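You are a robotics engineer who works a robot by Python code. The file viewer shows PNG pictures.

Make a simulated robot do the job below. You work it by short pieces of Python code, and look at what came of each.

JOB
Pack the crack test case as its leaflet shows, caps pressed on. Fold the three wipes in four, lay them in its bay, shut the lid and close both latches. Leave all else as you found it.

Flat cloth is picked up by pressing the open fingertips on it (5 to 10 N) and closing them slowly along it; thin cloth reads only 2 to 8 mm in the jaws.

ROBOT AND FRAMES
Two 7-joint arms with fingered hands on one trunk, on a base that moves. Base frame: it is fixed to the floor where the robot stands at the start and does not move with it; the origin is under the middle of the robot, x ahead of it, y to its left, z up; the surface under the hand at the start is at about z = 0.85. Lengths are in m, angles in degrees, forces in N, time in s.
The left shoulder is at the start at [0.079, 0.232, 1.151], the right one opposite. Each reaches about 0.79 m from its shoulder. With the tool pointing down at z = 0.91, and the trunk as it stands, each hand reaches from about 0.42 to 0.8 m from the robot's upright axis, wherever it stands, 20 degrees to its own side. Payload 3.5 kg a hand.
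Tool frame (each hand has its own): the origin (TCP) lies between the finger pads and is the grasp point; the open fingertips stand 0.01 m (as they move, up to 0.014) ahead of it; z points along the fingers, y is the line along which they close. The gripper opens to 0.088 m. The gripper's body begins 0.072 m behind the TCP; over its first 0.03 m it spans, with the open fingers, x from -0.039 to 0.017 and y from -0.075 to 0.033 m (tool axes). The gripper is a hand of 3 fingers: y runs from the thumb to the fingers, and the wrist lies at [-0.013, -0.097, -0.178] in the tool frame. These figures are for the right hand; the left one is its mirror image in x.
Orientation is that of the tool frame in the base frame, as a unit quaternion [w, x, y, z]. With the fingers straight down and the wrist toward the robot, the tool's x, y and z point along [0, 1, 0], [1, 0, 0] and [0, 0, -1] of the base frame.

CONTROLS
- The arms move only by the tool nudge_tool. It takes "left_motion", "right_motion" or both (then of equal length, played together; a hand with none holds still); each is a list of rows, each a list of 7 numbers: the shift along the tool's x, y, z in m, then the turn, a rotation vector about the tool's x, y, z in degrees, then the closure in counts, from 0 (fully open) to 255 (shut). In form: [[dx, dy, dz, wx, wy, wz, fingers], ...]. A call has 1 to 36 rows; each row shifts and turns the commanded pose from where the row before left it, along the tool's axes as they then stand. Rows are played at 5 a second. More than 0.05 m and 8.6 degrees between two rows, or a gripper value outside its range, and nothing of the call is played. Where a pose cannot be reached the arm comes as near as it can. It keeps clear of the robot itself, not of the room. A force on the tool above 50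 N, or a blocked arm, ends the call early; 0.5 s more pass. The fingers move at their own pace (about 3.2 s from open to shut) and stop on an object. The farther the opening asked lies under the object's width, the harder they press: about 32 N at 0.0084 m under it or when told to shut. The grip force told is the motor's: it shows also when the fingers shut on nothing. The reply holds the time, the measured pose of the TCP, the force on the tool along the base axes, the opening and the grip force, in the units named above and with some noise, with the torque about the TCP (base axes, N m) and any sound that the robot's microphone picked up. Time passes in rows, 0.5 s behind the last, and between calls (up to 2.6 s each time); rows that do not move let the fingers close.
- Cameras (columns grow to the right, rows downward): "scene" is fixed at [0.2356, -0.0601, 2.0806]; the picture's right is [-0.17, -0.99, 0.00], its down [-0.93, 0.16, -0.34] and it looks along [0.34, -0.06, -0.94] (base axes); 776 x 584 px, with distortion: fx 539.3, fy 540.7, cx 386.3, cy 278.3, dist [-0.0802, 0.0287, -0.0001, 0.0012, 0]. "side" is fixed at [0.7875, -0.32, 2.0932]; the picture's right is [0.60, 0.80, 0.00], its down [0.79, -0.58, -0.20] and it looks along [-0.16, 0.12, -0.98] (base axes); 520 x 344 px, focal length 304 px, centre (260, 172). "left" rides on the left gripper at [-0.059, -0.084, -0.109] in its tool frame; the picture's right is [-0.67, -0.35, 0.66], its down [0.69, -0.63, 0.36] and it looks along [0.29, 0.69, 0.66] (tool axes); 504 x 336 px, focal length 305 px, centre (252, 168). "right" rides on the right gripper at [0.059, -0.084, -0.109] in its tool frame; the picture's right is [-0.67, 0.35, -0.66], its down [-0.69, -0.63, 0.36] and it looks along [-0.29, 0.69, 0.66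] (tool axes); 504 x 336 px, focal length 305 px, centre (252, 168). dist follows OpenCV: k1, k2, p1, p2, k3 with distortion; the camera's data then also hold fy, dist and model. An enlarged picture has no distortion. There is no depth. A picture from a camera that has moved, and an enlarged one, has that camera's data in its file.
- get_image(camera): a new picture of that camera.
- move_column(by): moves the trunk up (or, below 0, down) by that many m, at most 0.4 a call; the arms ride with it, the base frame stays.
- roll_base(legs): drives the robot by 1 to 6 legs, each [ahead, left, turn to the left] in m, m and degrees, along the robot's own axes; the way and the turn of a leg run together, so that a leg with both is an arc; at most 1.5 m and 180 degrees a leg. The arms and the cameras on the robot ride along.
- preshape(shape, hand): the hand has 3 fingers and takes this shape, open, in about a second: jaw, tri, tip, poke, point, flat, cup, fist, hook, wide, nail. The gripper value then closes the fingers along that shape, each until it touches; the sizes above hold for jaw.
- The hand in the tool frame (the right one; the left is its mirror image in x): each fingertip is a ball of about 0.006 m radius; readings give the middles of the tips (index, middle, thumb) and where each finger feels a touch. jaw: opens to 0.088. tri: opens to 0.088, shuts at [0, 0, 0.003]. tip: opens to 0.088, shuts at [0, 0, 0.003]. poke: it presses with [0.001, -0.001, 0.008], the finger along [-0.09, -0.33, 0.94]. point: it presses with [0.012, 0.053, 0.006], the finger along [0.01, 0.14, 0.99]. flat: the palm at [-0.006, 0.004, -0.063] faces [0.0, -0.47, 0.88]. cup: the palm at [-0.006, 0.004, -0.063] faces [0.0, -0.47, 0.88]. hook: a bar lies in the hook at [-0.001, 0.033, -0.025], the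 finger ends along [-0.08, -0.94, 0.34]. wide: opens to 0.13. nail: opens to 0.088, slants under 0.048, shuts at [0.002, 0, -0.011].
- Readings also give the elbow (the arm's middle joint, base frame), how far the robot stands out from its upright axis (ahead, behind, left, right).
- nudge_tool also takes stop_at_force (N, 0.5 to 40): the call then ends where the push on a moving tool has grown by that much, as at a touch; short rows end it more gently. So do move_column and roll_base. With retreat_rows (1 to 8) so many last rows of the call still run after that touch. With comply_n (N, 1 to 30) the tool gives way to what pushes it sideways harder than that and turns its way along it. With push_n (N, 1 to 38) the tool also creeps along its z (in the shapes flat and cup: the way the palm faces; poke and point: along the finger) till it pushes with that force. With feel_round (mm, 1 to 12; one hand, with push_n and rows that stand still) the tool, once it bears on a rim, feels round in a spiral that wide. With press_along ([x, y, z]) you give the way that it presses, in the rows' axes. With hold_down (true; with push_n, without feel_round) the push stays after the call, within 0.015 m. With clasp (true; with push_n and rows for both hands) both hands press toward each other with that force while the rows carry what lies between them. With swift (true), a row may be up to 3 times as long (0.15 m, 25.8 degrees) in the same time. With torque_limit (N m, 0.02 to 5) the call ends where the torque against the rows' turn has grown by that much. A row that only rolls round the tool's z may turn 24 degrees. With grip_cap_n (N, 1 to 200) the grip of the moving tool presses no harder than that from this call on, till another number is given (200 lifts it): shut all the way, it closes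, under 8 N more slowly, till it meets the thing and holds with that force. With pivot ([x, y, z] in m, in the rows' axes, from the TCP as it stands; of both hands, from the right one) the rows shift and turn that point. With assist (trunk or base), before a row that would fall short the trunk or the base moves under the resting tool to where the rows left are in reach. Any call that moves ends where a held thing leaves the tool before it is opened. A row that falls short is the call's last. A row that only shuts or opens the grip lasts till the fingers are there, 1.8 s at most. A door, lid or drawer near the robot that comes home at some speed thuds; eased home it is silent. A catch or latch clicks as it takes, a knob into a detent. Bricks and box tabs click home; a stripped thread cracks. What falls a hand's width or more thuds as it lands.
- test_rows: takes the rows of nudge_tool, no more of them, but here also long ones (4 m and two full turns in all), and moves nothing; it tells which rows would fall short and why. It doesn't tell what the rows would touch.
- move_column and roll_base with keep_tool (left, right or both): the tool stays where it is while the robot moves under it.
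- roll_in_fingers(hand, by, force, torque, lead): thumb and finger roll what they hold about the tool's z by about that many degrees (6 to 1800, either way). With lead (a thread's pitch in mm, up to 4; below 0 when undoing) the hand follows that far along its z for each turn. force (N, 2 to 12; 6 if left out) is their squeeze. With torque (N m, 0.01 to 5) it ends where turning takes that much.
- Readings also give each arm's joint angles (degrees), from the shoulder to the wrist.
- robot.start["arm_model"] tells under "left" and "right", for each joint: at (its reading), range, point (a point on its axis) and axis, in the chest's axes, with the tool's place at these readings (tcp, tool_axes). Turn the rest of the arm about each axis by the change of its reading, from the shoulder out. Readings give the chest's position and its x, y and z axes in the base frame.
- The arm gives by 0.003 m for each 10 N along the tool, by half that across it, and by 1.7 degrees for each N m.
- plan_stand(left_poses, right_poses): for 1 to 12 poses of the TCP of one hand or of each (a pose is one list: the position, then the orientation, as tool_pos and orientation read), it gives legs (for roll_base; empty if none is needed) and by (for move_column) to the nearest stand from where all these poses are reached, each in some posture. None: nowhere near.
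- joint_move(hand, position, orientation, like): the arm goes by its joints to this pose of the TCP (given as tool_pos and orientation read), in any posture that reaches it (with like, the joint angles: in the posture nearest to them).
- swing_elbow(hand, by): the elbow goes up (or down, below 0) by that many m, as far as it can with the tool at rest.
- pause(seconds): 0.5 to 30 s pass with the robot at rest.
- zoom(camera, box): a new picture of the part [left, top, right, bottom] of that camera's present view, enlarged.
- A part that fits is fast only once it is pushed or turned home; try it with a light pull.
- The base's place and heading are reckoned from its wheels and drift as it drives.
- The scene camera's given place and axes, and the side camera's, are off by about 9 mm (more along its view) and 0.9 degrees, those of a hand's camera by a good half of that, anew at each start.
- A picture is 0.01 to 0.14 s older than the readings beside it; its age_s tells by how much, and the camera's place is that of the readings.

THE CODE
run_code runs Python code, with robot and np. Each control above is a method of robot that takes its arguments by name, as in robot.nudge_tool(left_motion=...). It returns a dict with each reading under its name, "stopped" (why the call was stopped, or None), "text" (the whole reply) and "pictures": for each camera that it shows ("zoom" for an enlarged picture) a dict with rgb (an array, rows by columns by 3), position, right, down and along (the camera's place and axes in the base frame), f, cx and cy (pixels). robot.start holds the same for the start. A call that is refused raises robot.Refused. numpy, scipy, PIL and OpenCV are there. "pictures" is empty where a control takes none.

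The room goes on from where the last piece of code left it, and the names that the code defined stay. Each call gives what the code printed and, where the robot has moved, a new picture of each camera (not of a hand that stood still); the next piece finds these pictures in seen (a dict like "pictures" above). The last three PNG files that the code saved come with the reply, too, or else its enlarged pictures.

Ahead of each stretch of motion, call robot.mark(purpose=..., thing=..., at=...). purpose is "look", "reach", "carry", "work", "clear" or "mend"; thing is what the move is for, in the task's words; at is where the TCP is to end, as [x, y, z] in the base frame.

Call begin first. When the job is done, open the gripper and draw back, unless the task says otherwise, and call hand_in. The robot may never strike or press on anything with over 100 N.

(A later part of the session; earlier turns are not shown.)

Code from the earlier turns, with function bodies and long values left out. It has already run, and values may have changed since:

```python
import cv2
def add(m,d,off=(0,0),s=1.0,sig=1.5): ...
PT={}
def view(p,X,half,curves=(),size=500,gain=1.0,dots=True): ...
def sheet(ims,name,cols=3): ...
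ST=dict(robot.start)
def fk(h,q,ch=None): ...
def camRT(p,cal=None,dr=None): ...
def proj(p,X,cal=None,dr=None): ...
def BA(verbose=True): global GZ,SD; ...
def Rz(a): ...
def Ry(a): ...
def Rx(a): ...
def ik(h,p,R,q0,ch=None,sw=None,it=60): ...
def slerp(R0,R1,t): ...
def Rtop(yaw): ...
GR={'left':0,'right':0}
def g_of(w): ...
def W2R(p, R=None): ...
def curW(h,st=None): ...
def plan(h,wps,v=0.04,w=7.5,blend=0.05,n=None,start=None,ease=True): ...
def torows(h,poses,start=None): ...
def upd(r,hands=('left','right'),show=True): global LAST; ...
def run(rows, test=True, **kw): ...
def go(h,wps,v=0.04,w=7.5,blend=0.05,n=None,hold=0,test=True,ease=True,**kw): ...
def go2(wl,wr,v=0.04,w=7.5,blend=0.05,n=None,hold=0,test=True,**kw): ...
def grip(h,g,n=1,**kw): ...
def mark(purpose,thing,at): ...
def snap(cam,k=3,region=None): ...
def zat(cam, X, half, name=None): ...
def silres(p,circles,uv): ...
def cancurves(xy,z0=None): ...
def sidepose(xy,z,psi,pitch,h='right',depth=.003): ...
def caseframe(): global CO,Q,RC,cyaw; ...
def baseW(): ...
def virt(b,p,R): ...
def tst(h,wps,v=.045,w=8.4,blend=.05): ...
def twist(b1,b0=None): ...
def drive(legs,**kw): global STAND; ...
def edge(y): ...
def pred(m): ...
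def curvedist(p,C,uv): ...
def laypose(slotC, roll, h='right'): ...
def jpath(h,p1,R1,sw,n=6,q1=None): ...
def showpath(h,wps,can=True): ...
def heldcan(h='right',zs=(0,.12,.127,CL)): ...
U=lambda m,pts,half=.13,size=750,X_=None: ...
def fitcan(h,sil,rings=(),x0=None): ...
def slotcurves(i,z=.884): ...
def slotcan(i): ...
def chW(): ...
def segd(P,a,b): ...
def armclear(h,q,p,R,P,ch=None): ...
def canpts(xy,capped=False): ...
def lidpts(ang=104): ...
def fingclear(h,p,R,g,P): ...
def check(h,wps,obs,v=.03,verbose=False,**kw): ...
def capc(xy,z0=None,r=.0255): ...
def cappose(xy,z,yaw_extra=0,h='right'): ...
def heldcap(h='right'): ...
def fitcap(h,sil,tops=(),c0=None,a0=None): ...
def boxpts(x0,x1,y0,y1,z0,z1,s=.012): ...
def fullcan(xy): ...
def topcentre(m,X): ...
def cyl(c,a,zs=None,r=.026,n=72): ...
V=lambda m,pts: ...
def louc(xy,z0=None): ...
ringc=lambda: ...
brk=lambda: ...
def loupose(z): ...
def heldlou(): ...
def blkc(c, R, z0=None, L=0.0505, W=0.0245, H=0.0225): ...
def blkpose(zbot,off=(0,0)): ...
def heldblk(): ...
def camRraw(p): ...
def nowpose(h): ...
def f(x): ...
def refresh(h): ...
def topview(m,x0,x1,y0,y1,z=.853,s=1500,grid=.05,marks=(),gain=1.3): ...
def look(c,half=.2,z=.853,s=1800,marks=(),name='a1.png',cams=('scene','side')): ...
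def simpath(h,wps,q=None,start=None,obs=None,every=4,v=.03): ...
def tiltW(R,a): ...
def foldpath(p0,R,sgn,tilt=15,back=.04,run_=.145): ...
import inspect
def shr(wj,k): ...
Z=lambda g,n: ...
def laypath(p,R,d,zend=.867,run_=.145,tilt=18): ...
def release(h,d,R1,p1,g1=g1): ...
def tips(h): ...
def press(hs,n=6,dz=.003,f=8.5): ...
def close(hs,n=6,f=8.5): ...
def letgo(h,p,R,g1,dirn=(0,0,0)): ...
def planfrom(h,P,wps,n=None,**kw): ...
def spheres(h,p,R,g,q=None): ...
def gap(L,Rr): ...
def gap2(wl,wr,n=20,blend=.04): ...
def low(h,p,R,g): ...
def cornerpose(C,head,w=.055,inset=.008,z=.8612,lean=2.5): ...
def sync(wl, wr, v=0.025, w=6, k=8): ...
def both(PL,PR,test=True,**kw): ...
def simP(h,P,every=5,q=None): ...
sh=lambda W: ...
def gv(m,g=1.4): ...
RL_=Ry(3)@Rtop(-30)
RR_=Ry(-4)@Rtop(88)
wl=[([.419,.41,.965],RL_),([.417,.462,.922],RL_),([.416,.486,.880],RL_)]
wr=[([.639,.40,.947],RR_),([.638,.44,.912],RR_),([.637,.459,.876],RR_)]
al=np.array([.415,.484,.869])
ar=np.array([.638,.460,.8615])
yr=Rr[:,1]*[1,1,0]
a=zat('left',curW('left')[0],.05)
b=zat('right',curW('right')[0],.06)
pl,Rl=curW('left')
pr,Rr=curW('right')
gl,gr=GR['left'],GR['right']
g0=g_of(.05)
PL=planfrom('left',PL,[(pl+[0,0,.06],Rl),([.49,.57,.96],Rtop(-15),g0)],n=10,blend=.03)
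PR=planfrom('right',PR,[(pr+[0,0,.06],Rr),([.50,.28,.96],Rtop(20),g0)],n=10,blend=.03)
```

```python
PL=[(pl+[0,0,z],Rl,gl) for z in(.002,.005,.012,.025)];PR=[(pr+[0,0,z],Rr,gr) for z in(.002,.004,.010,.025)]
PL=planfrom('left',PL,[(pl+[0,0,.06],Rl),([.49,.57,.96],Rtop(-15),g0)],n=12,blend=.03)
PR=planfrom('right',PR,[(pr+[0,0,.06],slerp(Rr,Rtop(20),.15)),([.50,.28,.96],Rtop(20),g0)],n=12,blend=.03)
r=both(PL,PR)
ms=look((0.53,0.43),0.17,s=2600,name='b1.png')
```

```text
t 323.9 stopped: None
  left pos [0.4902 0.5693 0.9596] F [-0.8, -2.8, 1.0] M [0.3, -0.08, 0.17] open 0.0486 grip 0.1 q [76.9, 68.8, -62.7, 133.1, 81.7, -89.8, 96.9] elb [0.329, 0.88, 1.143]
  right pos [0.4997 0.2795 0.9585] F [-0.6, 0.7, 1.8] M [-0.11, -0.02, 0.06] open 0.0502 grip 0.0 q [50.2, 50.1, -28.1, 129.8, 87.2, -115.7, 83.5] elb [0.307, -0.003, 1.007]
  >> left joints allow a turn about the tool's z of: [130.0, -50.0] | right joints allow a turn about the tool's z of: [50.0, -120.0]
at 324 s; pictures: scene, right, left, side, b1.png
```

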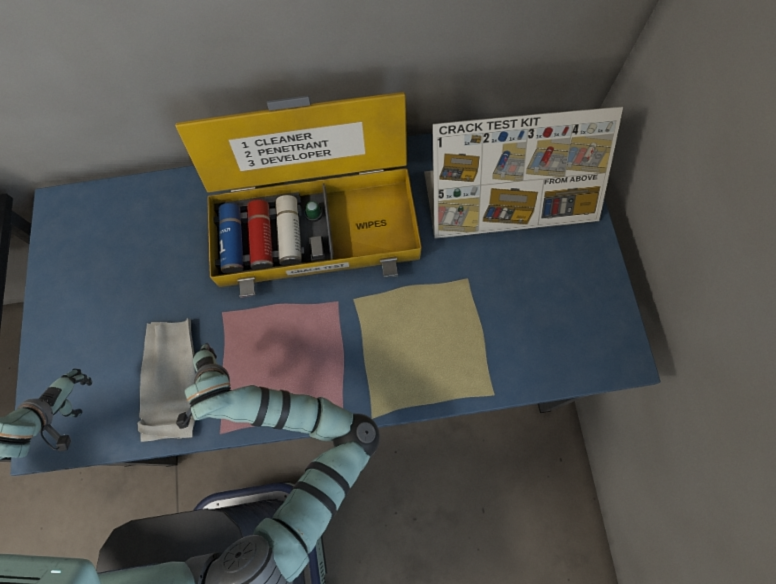

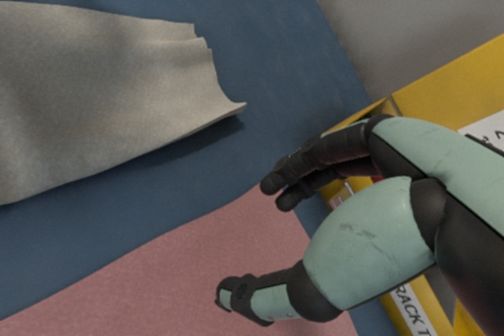

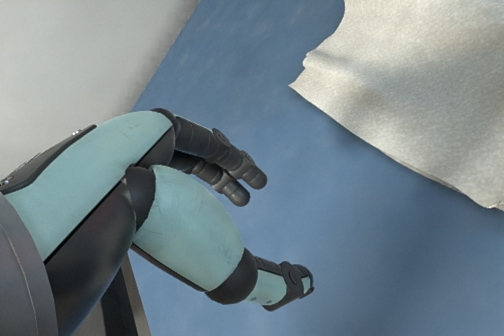

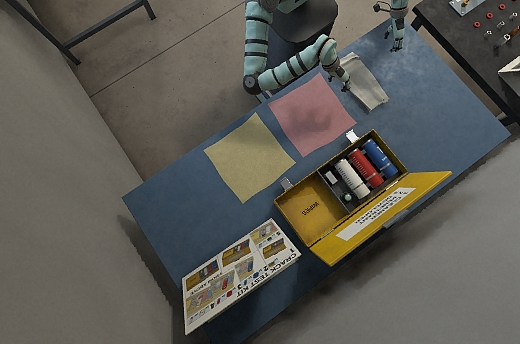

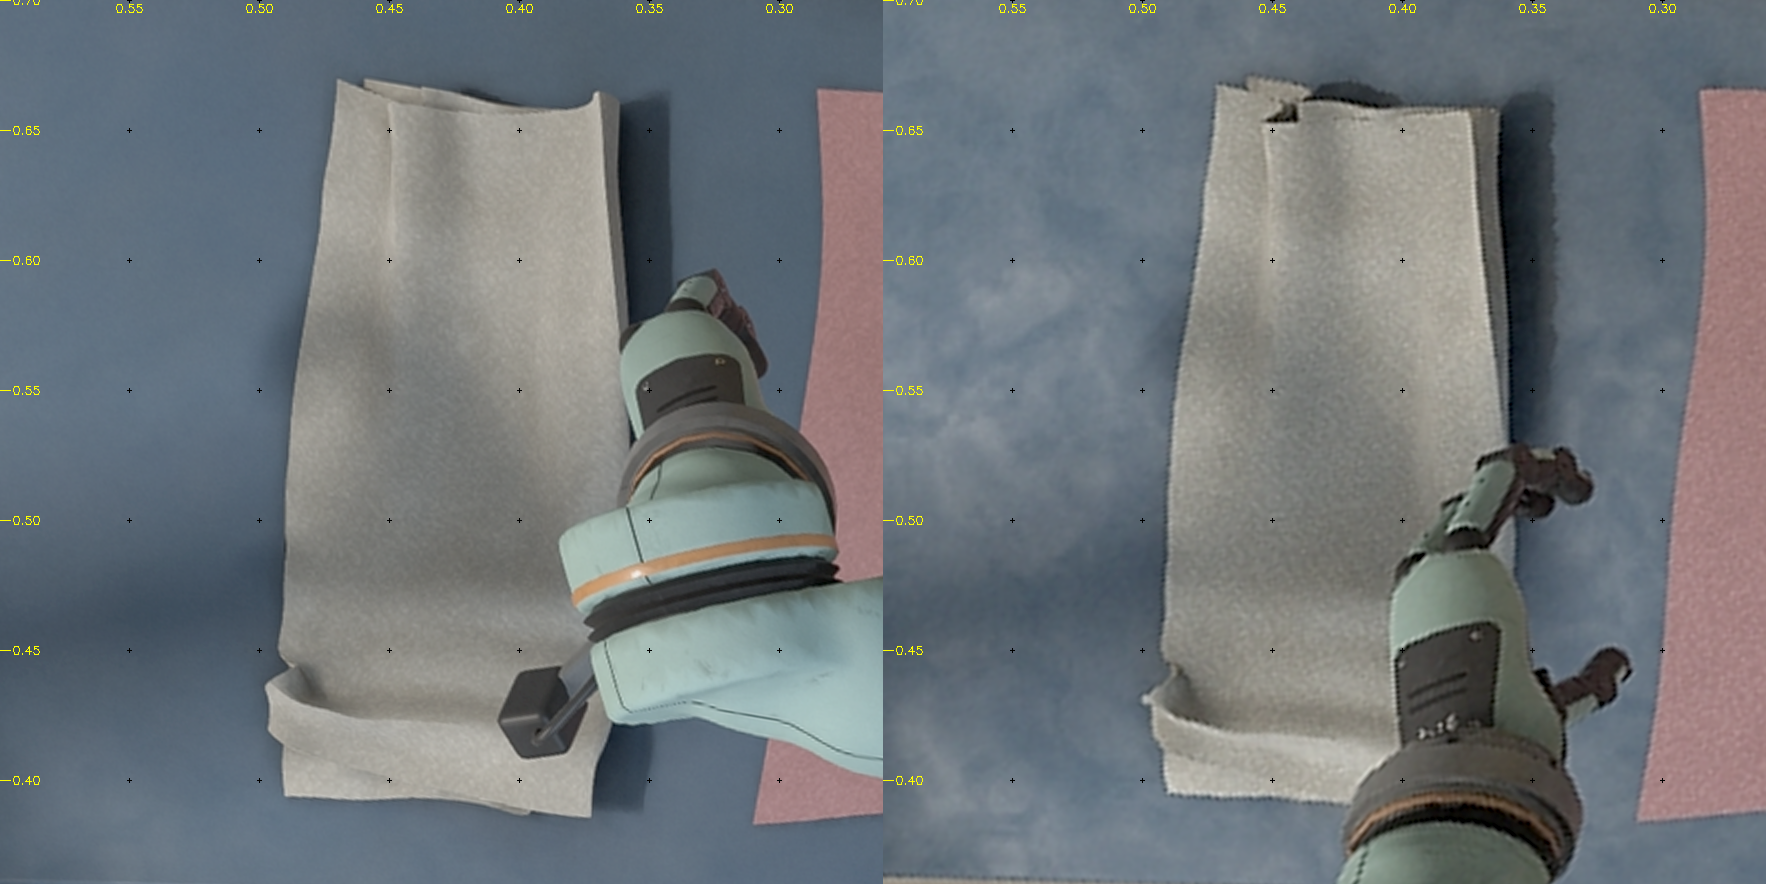

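```python
def Rpair(h,lam=11,psi=11,fw=3,yaw=0):
    s=1 if h=='right' else -1
    return Rz(yaw)@Ry(-fw)@Rx(s*lam)@Rtop(s*psi)
def tipsat(h,p,R,w):
    mx=np.array([1 if h=='right' else -1,1,1]);return np.array([np.array(p)+R@(np.array(t)*mx) for t in([.005,w/2+.006,.003],[-.009,w/2+.006,.003],[0,-w/2-.006,.003])])
for lam,psi,fw in((11,11,3),(11,11,1),(9,14,1),(13,8,2)):
    RL_=Rpair('left',lam,psi,fw);RR_=Rpair('right',lam,psi,fw)
    a=np.array([.536,.469,.864]);b=np.array([.536,.373,.864])
    print(lam,psi,fw,gap((a,RL_,g0),(b,RR_,g0)),np.round(tipsat('right',b,RR_,.05),4).tolist())
RL_=Rpair('left',11,11,1);RR_=Rpair('right',11,11,1)
wl=[(a+[0,.015,.05],RL_,g0),(a+[0,0,.005],RL_,g0)];wr=[(b+[0,-.015,.05],RR_,g0),(b+[0,0,.005],RR_,g0)]
PL,PR=sync(wl,wr,v=.03);simP('left',PL);simP('right',PR)
print(robot.test_rows(left_motion=torows('left',PL),right_motion=torows('right',PR))['text'].split('\n')[0])
```

```text
11 11 3 (0.011, 'cam', 'cam') [[0.5655, 0.3842, 0.8647], [0.5683, 0.3707, 0.8622], [0.5058, 0.3678, 0.8583]]
11 11 1 (0.011, 'cam', 'cam') [[0.5655, 0.3842, 0.8636], [0.5682, 0.3707, 0.8611], [0.5056, 0.3678, 0.8594]]
9 14 1 (0.013, 'cam', 'cam') [[0.5649, 0.3857, 0.8635], [0.5683, 0.3723, 0.8614], [0.506, 0.3661, 0.8593]]
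13 8 2 (0.01, 'cam', 'cam') [[0.566, 0.3827, 0.8642], [0.5681, 0.3692, 0.8612], [0.5055, 0.3695, 0.859]]
l 4 [0.532 0.49  0.913] [ 72.  52. -65. 119.  66. -84. 102.] e0.000 elb [0.36 0.83 1.08]
l 7 [0.536 0.469 0.869] [ 68.  46. -67. 115.  58. -81. 103.] e0.000 elb [0.36 0.81 1.05]
r 4 [0.533 0.353 0.913] [  48.   35.  -33.  120.   67. -107.   86.] e0.000 elb [0.32 0.06 0.95]
r 7 [0.536 0.373 0.869] [ 44.  31. -37. 115.  56. -99.  83.] e0.000 elb [0.3  0.08 0.93]
every row is in reach
at 324 s; pictures: scene, side
```

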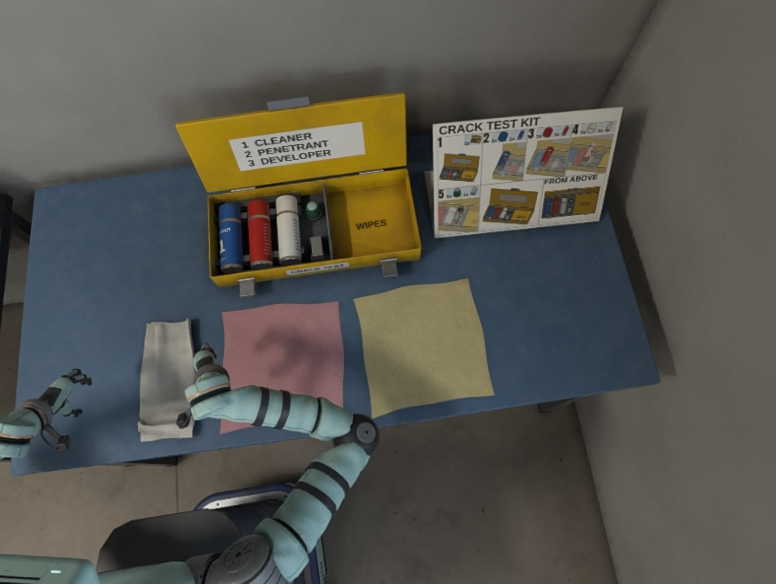

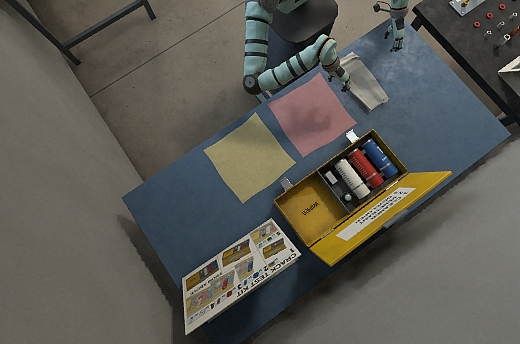

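```python
RL_=Rpair('left',12,12,.3);RR_=Rpair('right',12,12,.3)
BB=[.122,-.105,0]
def baypose(h,x,z,fw,sep=.096,yc=-.105,yaw=-1.5):
    s=1 if h=='left' else -1
    return np.array([x,yc,z])+Rz(yaw)@[0,s*sep/2,0],Rpair(h,12,12,fw,yaw)
for h,p0,R0 in(('left',a,RL_),('right',b,RR_)):
  for dsw in((0,) if h=='left' else (0,1)):
    q=np.array(ST[h+'_joint angles'],float)
    if dsw: q=ik(h,*curW(h),q,chW(),-75,it=200)[0];print('swung',np.round(fk(h,q,chW())[2][3],2))
    W=[(p0+[0,0,.05],R0),(p0,R0),(p0+[0,0,.1],R0),(p0+[.06,0,.21],R0)]+[virt(BB,*baypose(h,x,z,fw)) for x,z,fw in((.89,1.075,10),(.89,.99,10),(.80,.895,12),(.785,.885,15))]
    st=curW(h)
    for w_ in W:
        P=plan(h,[w_],start=st,v=.02,ease=False)
        for pp,RR,g in P: q,ep,er,pts=ik(h,pp,RR,q,chW())
        st=w_;print(h,np.round(pp,3),np.round(q),'e%.3f'%ep,'elb',np.round(pts[3],2))
```

```text
left [0.536 0.469 0.914] [ 73.  49. -65. 117.  66. -83. 102.] e0.000 elb [0.37 0.82 1.07]
left [0.536 0.469 0.864] [ 67.  46. -67. 114.  57. -78. 101.] e0.000 elb [0.36 0.81 1.04]
left [0.536 0.469 0.964] [ 78.  51. -62. 118.  75. -86. 103.] e0.000 elb [0.38 0.82 1.11]
left [0.596 0.469 1.074] [ 92.  50. -57. 101.  93. -89.  90.] e0.000 elb [0.39 0.79 1.17]
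left [0.808 0.478 1.075] [103.  18. -49.  19.  87. -60.  24.] e0.000 elb [0.42 0.62 1.18]
left [0.808 0.478 0.99 ] [ 93.  19. -52.  27.  82. -52.  27.] e0.000 elb [0.42 0.64 1.13]
left [0.718 0.478 0.895] [ 74.  35. -60.  74.  55. -53.  66.] e0.000 elb [0.39 0.75 1.05]
left [0.703 0.478 0.885] [ 70.  36. -60.  80.  46. -53.  72.] e0.000 elb [0.38 0.76 1.04]
right [0.536 0.373 0.914] [  49.   33.  -34.  117.   66. -106.   87.] e0.000 elb [0.32 0.08 0.95]
right [0.536 0.373 0.864] [ 43.  32. -37. 114.  56. -96.  81.] e0.000 elb [0.3  0.08 0.93]
right [0.536 0.373 0.964] [  55.   33.  -32.  119.   76. -114.   93.] e0.000 elb [0.35 0.08 0.98]
right [0.596 0.373 1.074] [  73.   34.  -27.  102.   89. -119.   90.] e0.000 elb [0.4  0.11 1.06]
right [0.806 0.382 1.075] [ 97.  16. -25.  27.  62. -67.  32.] e0.000 elb [0.42 0.23 1.16]
right [0.806 0.382 0.99 ] [ 87.  15. -28.  32.  58. -60.  32.] e0.000 elb [0.42 0.22 1.1 ]
right [0.716 0.382 0.895] [ 61.  22. -32.  75.  45. -68.  55.] e0.000 elb [0.37 0.14 0.98]
right [0.701 0.382 0.885] [ 56.  23. -33.  81.  39. -67.  57.] e0.000 elb [0.35 0.13 0.96]
swung [ 0.31 -0.03  1.07]
right [0.536 0.373 0.914] [ 58.  43. -47. 118.  67. -94.  94.] e0.000 elb [0.35 0.04 1.01]
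right [0.536 0.373 0.864] [ 53.  41. -50. 115.  58. -87.  90.] e0.000 elb [0.33 0.05 0.98]
right [0.536 0.373 0.964] [  64.   45.  -45.  119.   76. -100.   97.] e0.000 elb [0.36 0.04 1.04]
right [0.596 0.373 1.074] [  80.   44.  -40.  102.   91. -104.   90.] e0.000 elb [0.39 0.07 1.11]
right [0.806 0.382 1.075] [ 98.  19. -37.  27.  71. -65.  34.] e0.000 elb [0.42 0.22 1.16]
right [0.806 0.382 0.99 ] [ 89.  18. -40.  33.  67. -57.  34.] e0.000 elb [0.42 0.21 1.11]
right [0.716 0.382 0.895] [ 66.  29. -45.  75.  49. -63.  63.] e0.000 elb [0.38 0.12 1.01]
right [0.701 0.382 0.885] [ 62.  30. -45.  81.  42. -62.  67.] e0.000 elb [0.37 0.11 0.99]
at 324 s; pictures: none, as the robot has not moved
```

```python
a=np.array([.536,.468,.8645]);b=np.array([.536,.374,.8645])
mark('reach','white wipe',b)
wl=[(a+[0,.012,.05],RL_,g0),(a+[0,0,.004],RL_,g0)];wr=[(b+[0,-.012,.05],RR_,g0),(b+[0,0,.004],RR_,g0)]
PL,PR=sync(wl,wr,v=.03);print(min(gap(x,y) for x,y in zip(PL,PR)))
r=both(PL,PR)
mark('work','white wipe',b)
r=press(['left','right'],n=6,dz=.003,f=9);print(tips('left'),tips('right'))
ms=look((0.53,0.43),0.17,s=2600,name='b1.png')
```

```text
(0.017, 'cam', 'cam')
t 326.0 stopped: None
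  left pos [0.5359 0.4678 0.8685] F [0.3, -1.4, 3.8] M [0.43, 0.16, 0.06] open 0.0489 grip 0.0 q [67.4, 46.7, -66.3, 115.2, 58.3, -79.6, 101.1] elb [0.367, 0.808, 1.046]
  right pos [0.5362 0.374  0.8692] F [0.1, -0.1, 0.8] M [0.15, -0.09, 0.09] open 0.0502 grip 0.0 q [43.9, 31.3, -36.5, 115.6, 57.3, -98.2, 81.7] elb [0.3, 0.072, 0.929]
  >> left joints allow a turn about the tool's z of: [40.0, -50.0] | right joints allow a turn about the tool's z of: [60.0, -290.0]
t 327.7 stopped: None
  left pos [0.5354 0.4669 0.8632] F [0.7, -0.2, 9.9] M [0.41, 0.24, -0.03] open 0.0515 grip 0.1 q [66.9, 46.1, -66.5, 114.3, 57.7, -78.9, 100.5] elb [0.366, 0.806, 1.042]
  right pos [0.5352 0.3755 0.8635] F [1.2, -1.3, 8.3] M [-0.09, 0.18, 0.17] open 0.0494 grip 0.0 q [43.6, 31.0, -37.0, 114.7, 56.4, -97.1, 81.1] elb [0.299, 0.074, 0.927]
  >> left joints allow a turn about the tool's z of: [40.0, -50.0] | right joints allow a turn about the tool's z of: [60.0, -290.0]
['left_mean force: [-0.12, -0.86, 5.27]', 'right_mean force: [1.12, -1.11, 8.52]']
[[0.5645 0.4559 0.8625]
 [0.5672 0.4684 0.86  ]
 [0.5053 0.4728 0.8591]] [[0.5643 0.3876 0.8621]
 [0.5675 0.3736 0.8605]
 [0.5051 0.3695 0.8599]]
at 328 s; pictures: scene, right, left, side, b1.png
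```

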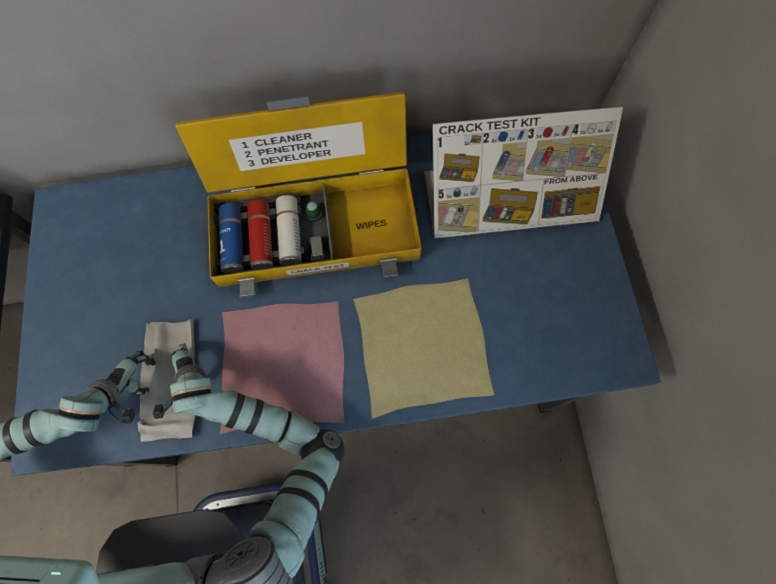

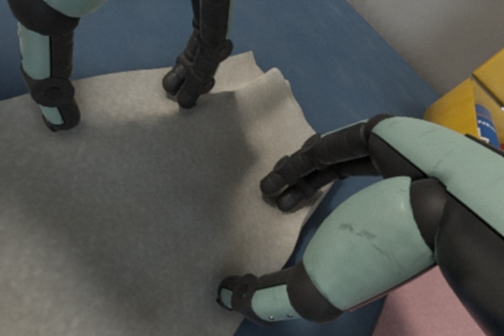

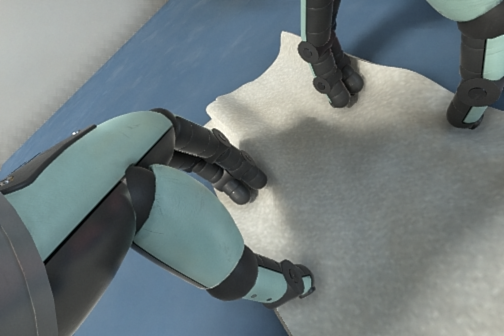

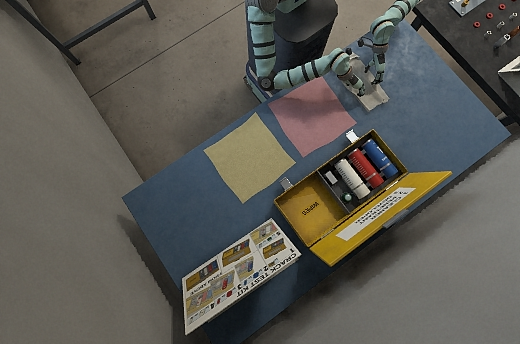

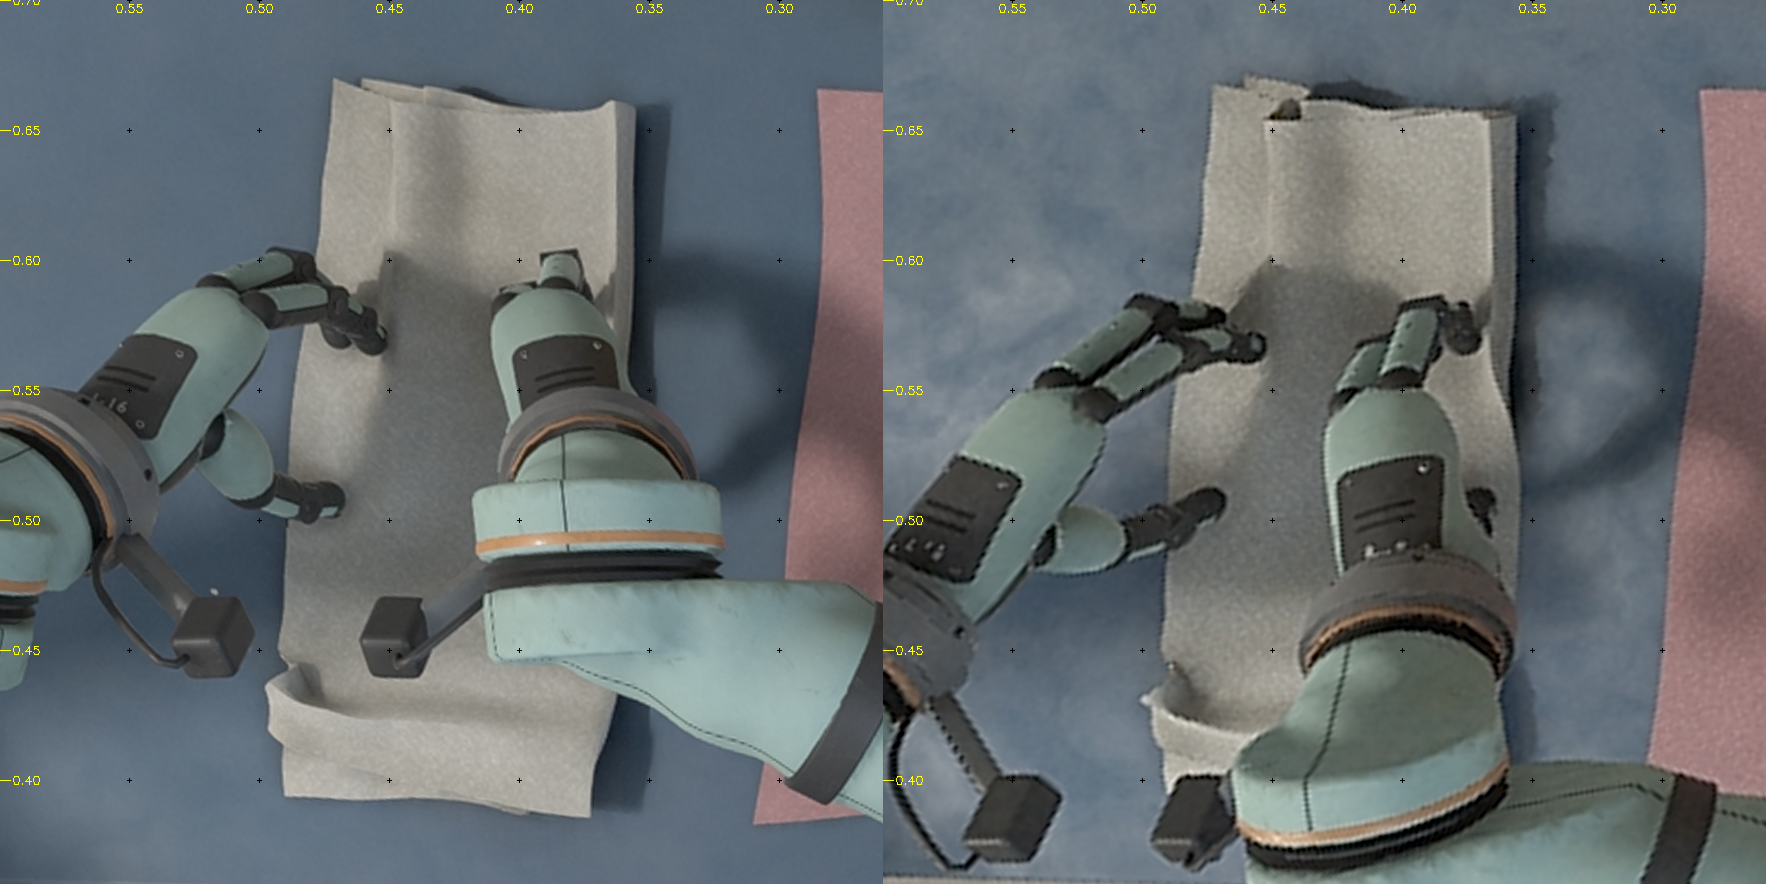

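```python
r=close(['left','right'],n=10,f=9)
ms=look((0.53,0.43),0.17,s=2600,name='b1.png')
```

```text
t 333.6 stopped: None
  left pos [0.5361 0.4644 0.8608] F [0.0, -4.3, 12.0] M [0.19, -0.01, -0.04] open 0.0073 grip 32.0 q [66.4, 45.6, -66.5, 113.9, 56.3, -78.4, 100.5] elb [0.366, 0.805, 1.039]
  right pos [0.5354 0.3774 0.8617] F [2.5, 4.1, 10.7] M [0.01, -0.23, 0.02] open 0.0075 grip 32.2 q [43.3, 30.7, -37.2, 114.5, 55.2, -96.1, 80.7] elb [0.297, 0.075, 0.925]
  >> left joints allow a turn about the tool's z of: [40.0, -50.0] | right joints allow a turn about the tool's z of: [60.0, -290.0]
['left_mean force: [1.37, -1.79, 8.93]', 'left_fingertips: [[-0.0053, 0.009, 0.0034], [0.0095, 0.0076, 0.0001], [-0.0022, -0.0052, -0.0004]]', 'right_mean force: [1.65, 0.68, 8.89]', 'right_fingertips: [[0.0055, 0.0077, 0.0015], [-0.0095, 0.0079, 0.0008], [0.001, -0.0052, -0.0003]]']
at 334 s; pictures: scene, right, left, side, b1.png
```

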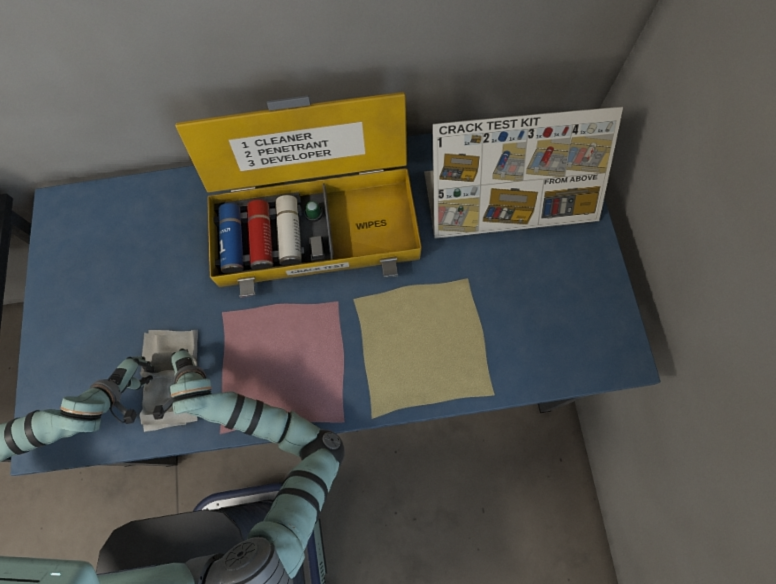

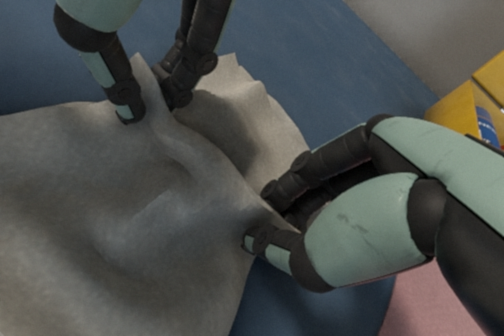

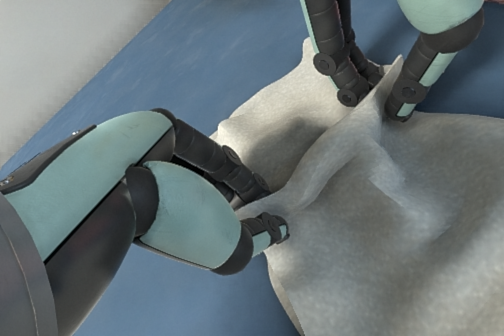

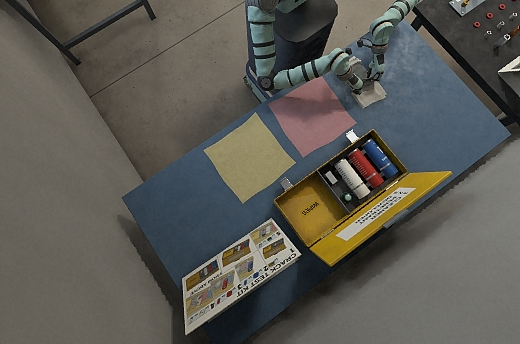

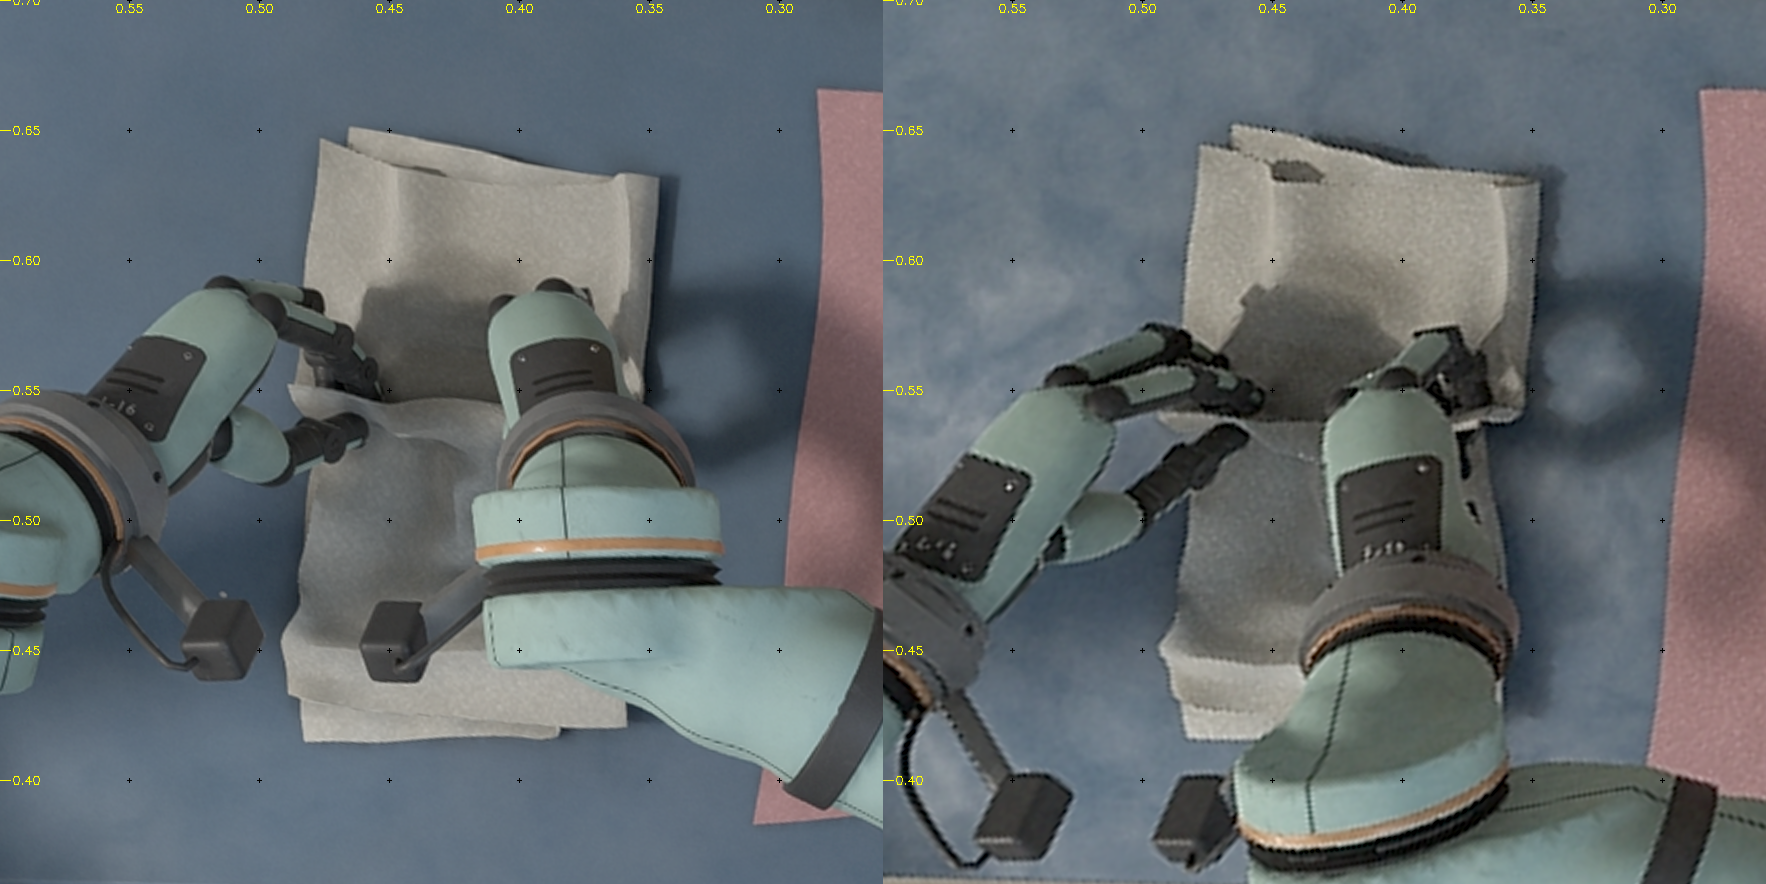

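```python
pl,Rl=curW('left');pr,Rr=curW('right')
wl=[([.536,.467,.885],RL_),([.55,.471,1.02],RL_)];wr=[([.536,.375,.885],RR_),([.55,.371,1.02],RR_)]
PL,PR=sync(wl,wr,v=.02)
r=both(PL,PR)
X=np.array([.55,.42,.96]);c=zat('side',X,.11);d=zat('scene',X,.11)
sheet([view(c,X,.12,size=700,gain=1.4),view(d,X,.12,size=700,gain=1.4)],'b1.png',2)
C=snap('left',2);D=snap('right',2);sheet([gv(C,1.1)[:670,:960],gv(D)[:670,:960]],'b2.png',2)
```

```text
t 336.3 stopped: None
  left pos [0.5504 0.4702 1.0152] F [-0.4, -6.6, -1.0] M [0.13, -0.17, -0.11] open 0.0016 grip 31.5 q [84.4, 52.3, -58.4, 115.5, 85.2, -89.3, 100.2] elb [0.385, 0.808, 1.139]
  right pos [0.551  0.3712 1.0156] F [0.5, 5.4, 0.1] M [0.02, 0.02, -0.05] open 0.0036 grip 31.9 q [63.6, 34.8, -29.0, 115.7, 86.0, -120.1, 97.0] elb [0.369, 0.08, 1.018]
  >> left joints allow a turn about the tool's z of: [130.0, -100.0] | right joints allow a turn about the tool's z of: [100.0, -130.0]
at 337 s; pictures: scene, right, left, side, b1.png, b2.png
```

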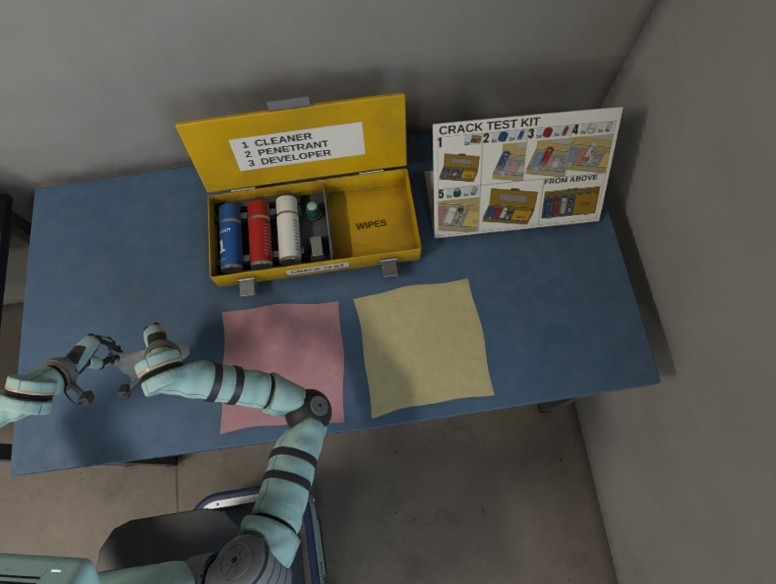

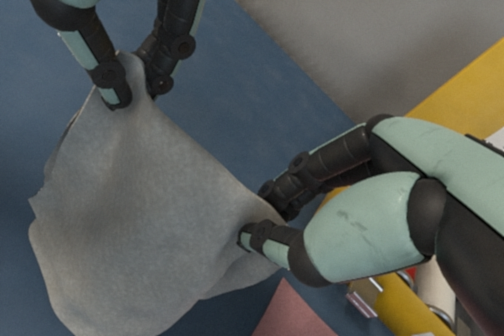

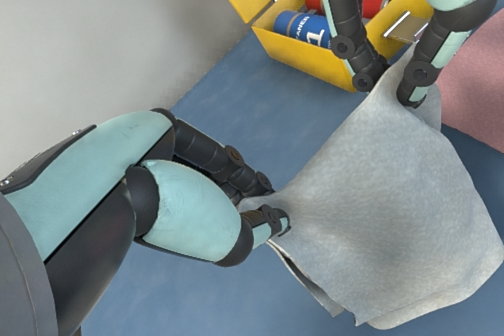

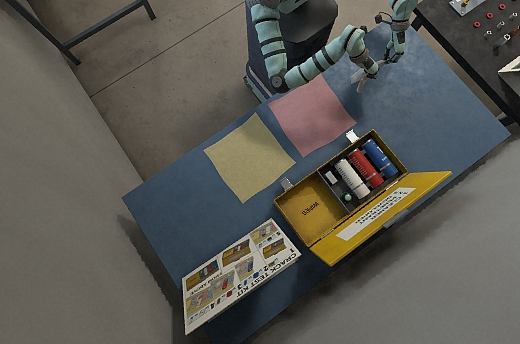

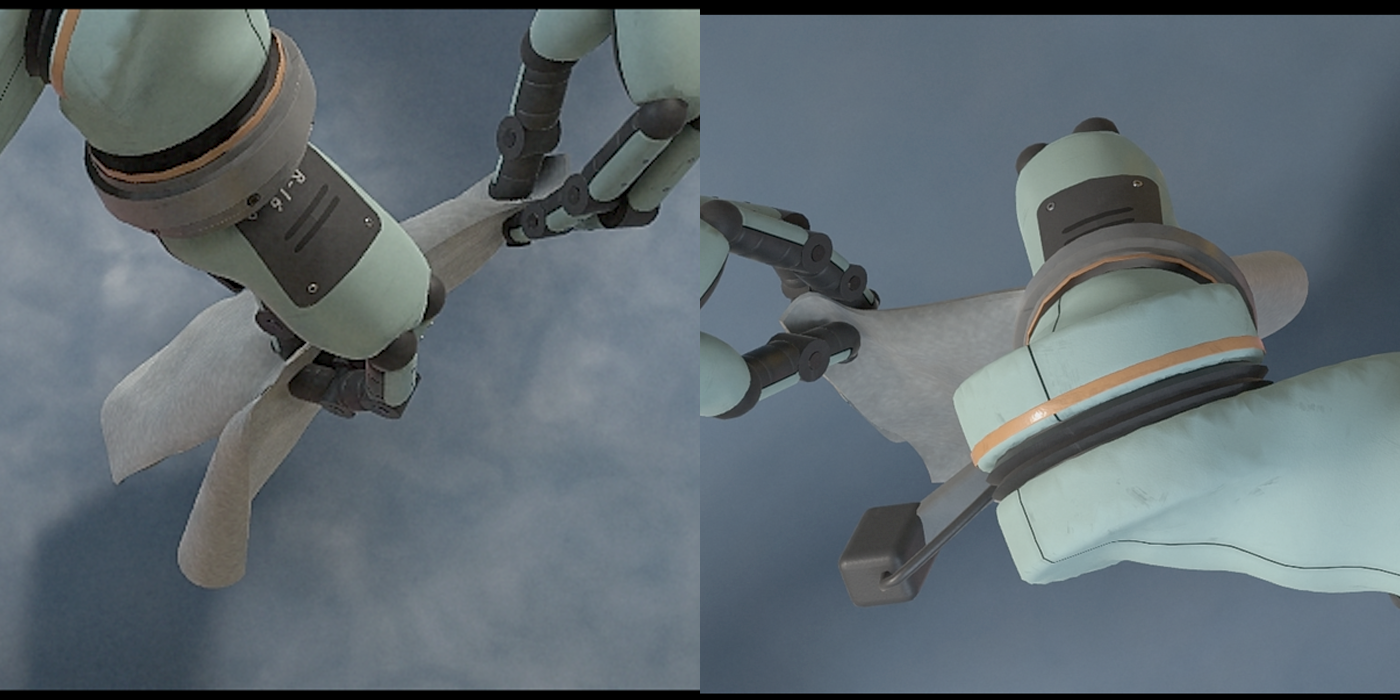

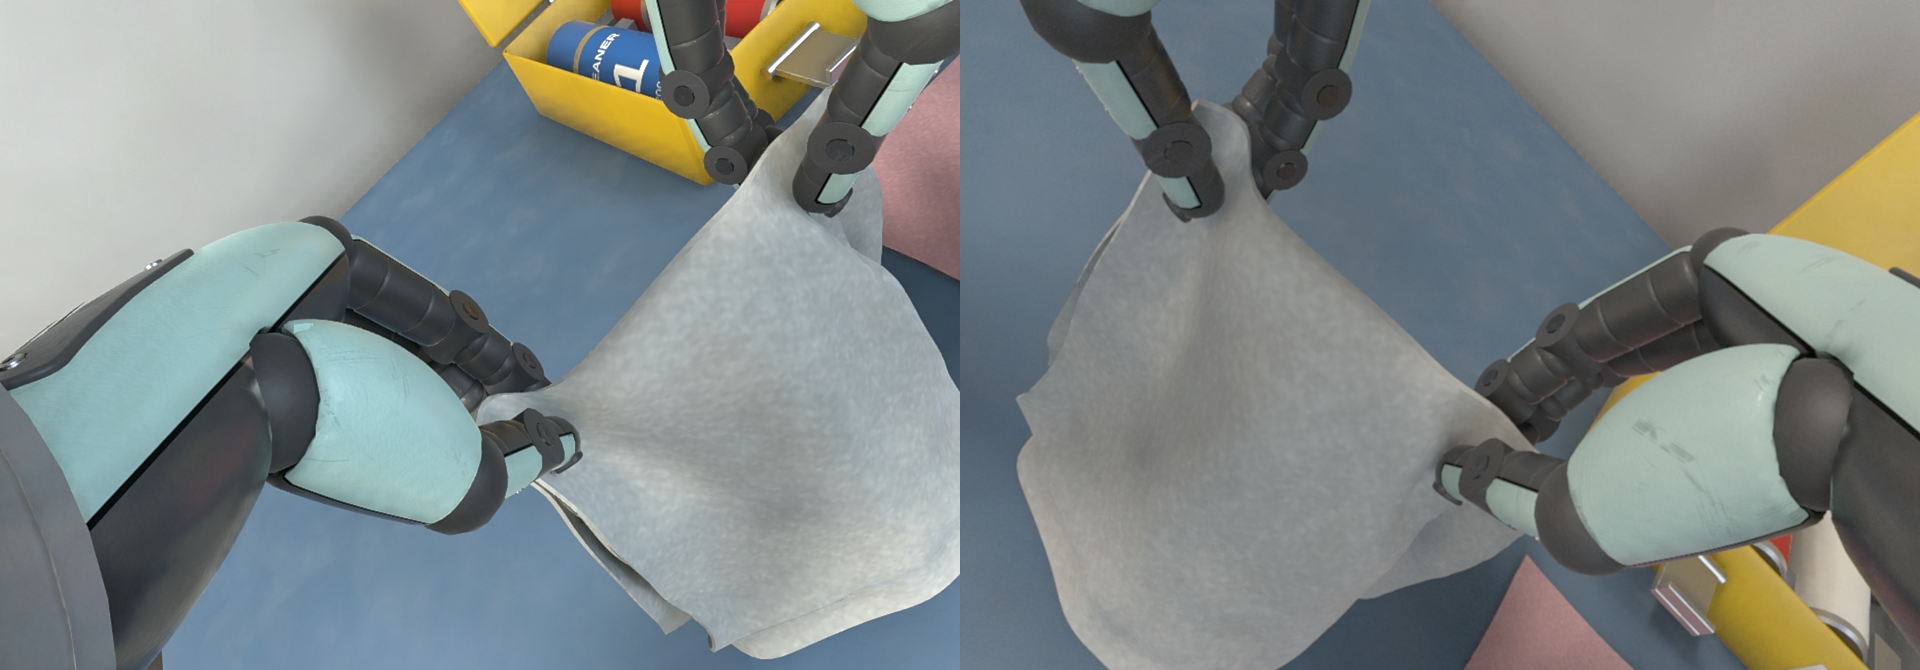

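```python
mark('carry','white wipe',[.785,-.105,.89])
wl=[([.59,.4675,1.078],Rpair('left',12,12,6))];wr=[([.59,.3745,1.078],Rpair('right',12,12,6))]
PL,PR=sync(wl,wr,v=.025);r=both(PL,PR)
r=drive([twist([.122,-.098,0])])
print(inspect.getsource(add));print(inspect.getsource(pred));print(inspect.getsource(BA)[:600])
```

```text
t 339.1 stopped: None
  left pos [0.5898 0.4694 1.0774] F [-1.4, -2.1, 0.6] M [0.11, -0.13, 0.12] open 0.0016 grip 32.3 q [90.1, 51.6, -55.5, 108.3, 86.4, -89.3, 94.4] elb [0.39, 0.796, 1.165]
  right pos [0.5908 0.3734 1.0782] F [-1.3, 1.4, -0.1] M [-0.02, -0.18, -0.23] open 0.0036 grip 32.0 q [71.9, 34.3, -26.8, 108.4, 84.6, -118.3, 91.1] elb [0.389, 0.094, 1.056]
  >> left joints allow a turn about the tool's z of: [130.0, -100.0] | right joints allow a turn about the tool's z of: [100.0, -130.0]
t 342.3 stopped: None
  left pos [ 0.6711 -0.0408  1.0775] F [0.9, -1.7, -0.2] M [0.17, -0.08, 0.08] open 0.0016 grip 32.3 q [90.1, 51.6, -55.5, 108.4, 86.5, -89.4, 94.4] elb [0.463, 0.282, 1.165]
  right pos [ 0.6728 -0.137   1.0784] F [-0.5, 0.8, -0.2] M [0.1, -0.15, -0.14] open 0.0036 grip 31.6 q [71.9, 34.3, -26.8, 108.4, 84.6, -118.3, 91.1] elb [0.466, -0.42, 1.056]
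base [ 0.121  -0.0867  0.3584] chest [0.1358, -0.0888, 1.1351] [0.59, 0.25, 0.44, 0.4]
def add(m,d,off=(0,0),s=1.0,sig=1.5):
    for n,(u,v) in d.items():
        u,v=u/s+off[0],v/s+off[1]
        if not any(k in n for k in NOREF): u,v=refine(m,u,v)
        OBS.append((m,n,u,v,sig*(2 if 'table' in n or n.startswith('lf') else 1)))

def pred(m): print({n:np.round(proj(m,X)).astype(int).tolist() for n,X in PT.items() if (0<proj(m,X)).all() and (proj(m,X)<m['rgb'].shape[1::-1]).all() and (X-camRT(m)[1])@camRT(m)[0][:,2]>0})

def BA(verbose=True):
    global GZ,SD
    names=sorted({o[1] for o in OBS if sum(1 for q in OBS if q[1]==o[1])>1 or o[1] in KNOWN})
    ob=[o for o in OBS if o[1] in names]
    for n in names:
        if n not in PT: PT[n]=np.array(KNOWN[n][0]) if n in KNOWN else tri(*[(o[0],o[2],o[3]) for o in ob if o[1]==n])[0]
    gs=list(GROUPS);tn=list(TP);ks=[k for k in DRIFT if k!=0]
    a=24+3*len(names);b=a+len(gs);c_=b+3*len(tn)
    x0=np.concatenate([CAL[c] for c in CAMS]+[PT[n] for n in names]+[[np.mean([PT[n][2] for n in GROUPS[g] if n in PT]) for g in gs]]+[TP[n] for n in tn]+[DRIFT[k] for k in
at 342 s; pictures: scene, right, left, side
```

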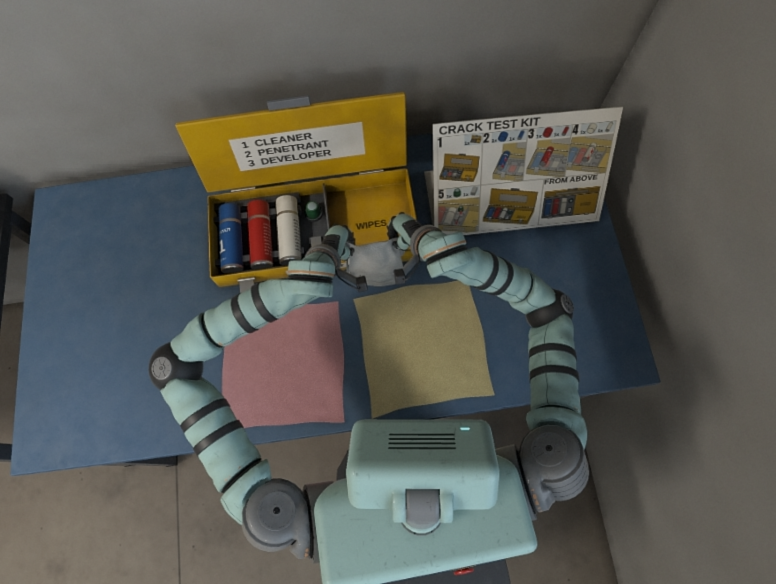

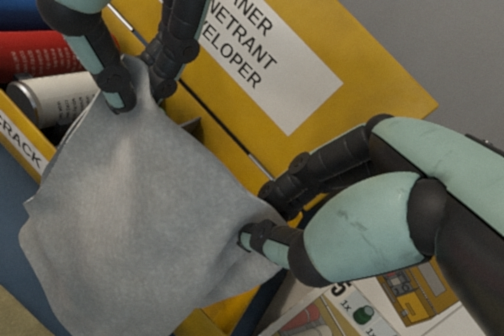

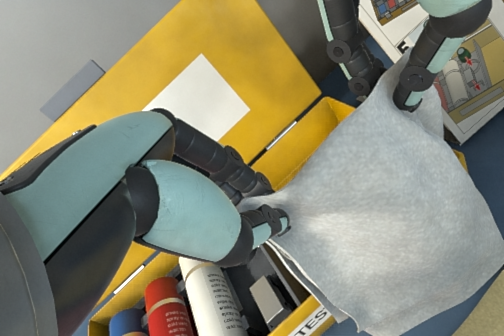

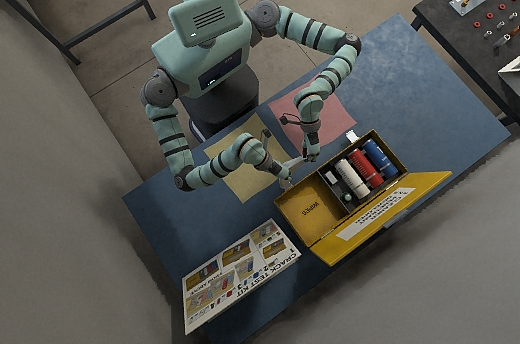

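```python
def relocate(cams=('left','right'),names=('llTL','llBL','llBR','llTR','clTL','clTR','clBL','clBR','lfBL','lfBR','lfTR'),show=True):
    ms={c:snap(c,2) for c in cams};ims=[]
    for c,m in ms.items():
        im=np.ascontiguousarray(gv(m,1.2))
        for n in names:
            if n in PT and (PT[n]-camRT(m)[1])@camRT(m)[0][:,2]>0:
                u,v=proj(m,PT[n])
                if 0<u<im.shape[1] and 0<v<im.shape[0]:
                    cv2.circle(im,(int(u),int(v)),9,(255,0,255),1);cv2.putText(im,n,(int(u)+10,int(v)),0,.5,(255,0,255),1);print(c,n,round(u),round(v))
        ims.append(im[:670,:990])
    sheet(ims,'b1.png',2);return ms
MS=relocate()
```

```text
left llTL 75 421
left llBL 201 503
left llBR 499 218
left llTR 401 106
left clTR 672 577
left clBR 694 595
left lfBL 919 286
right llBR 579 272
right llTR 688 165
right clTR 188 416
right clBR 173 444
at 343 s; pictures: b1.png
```

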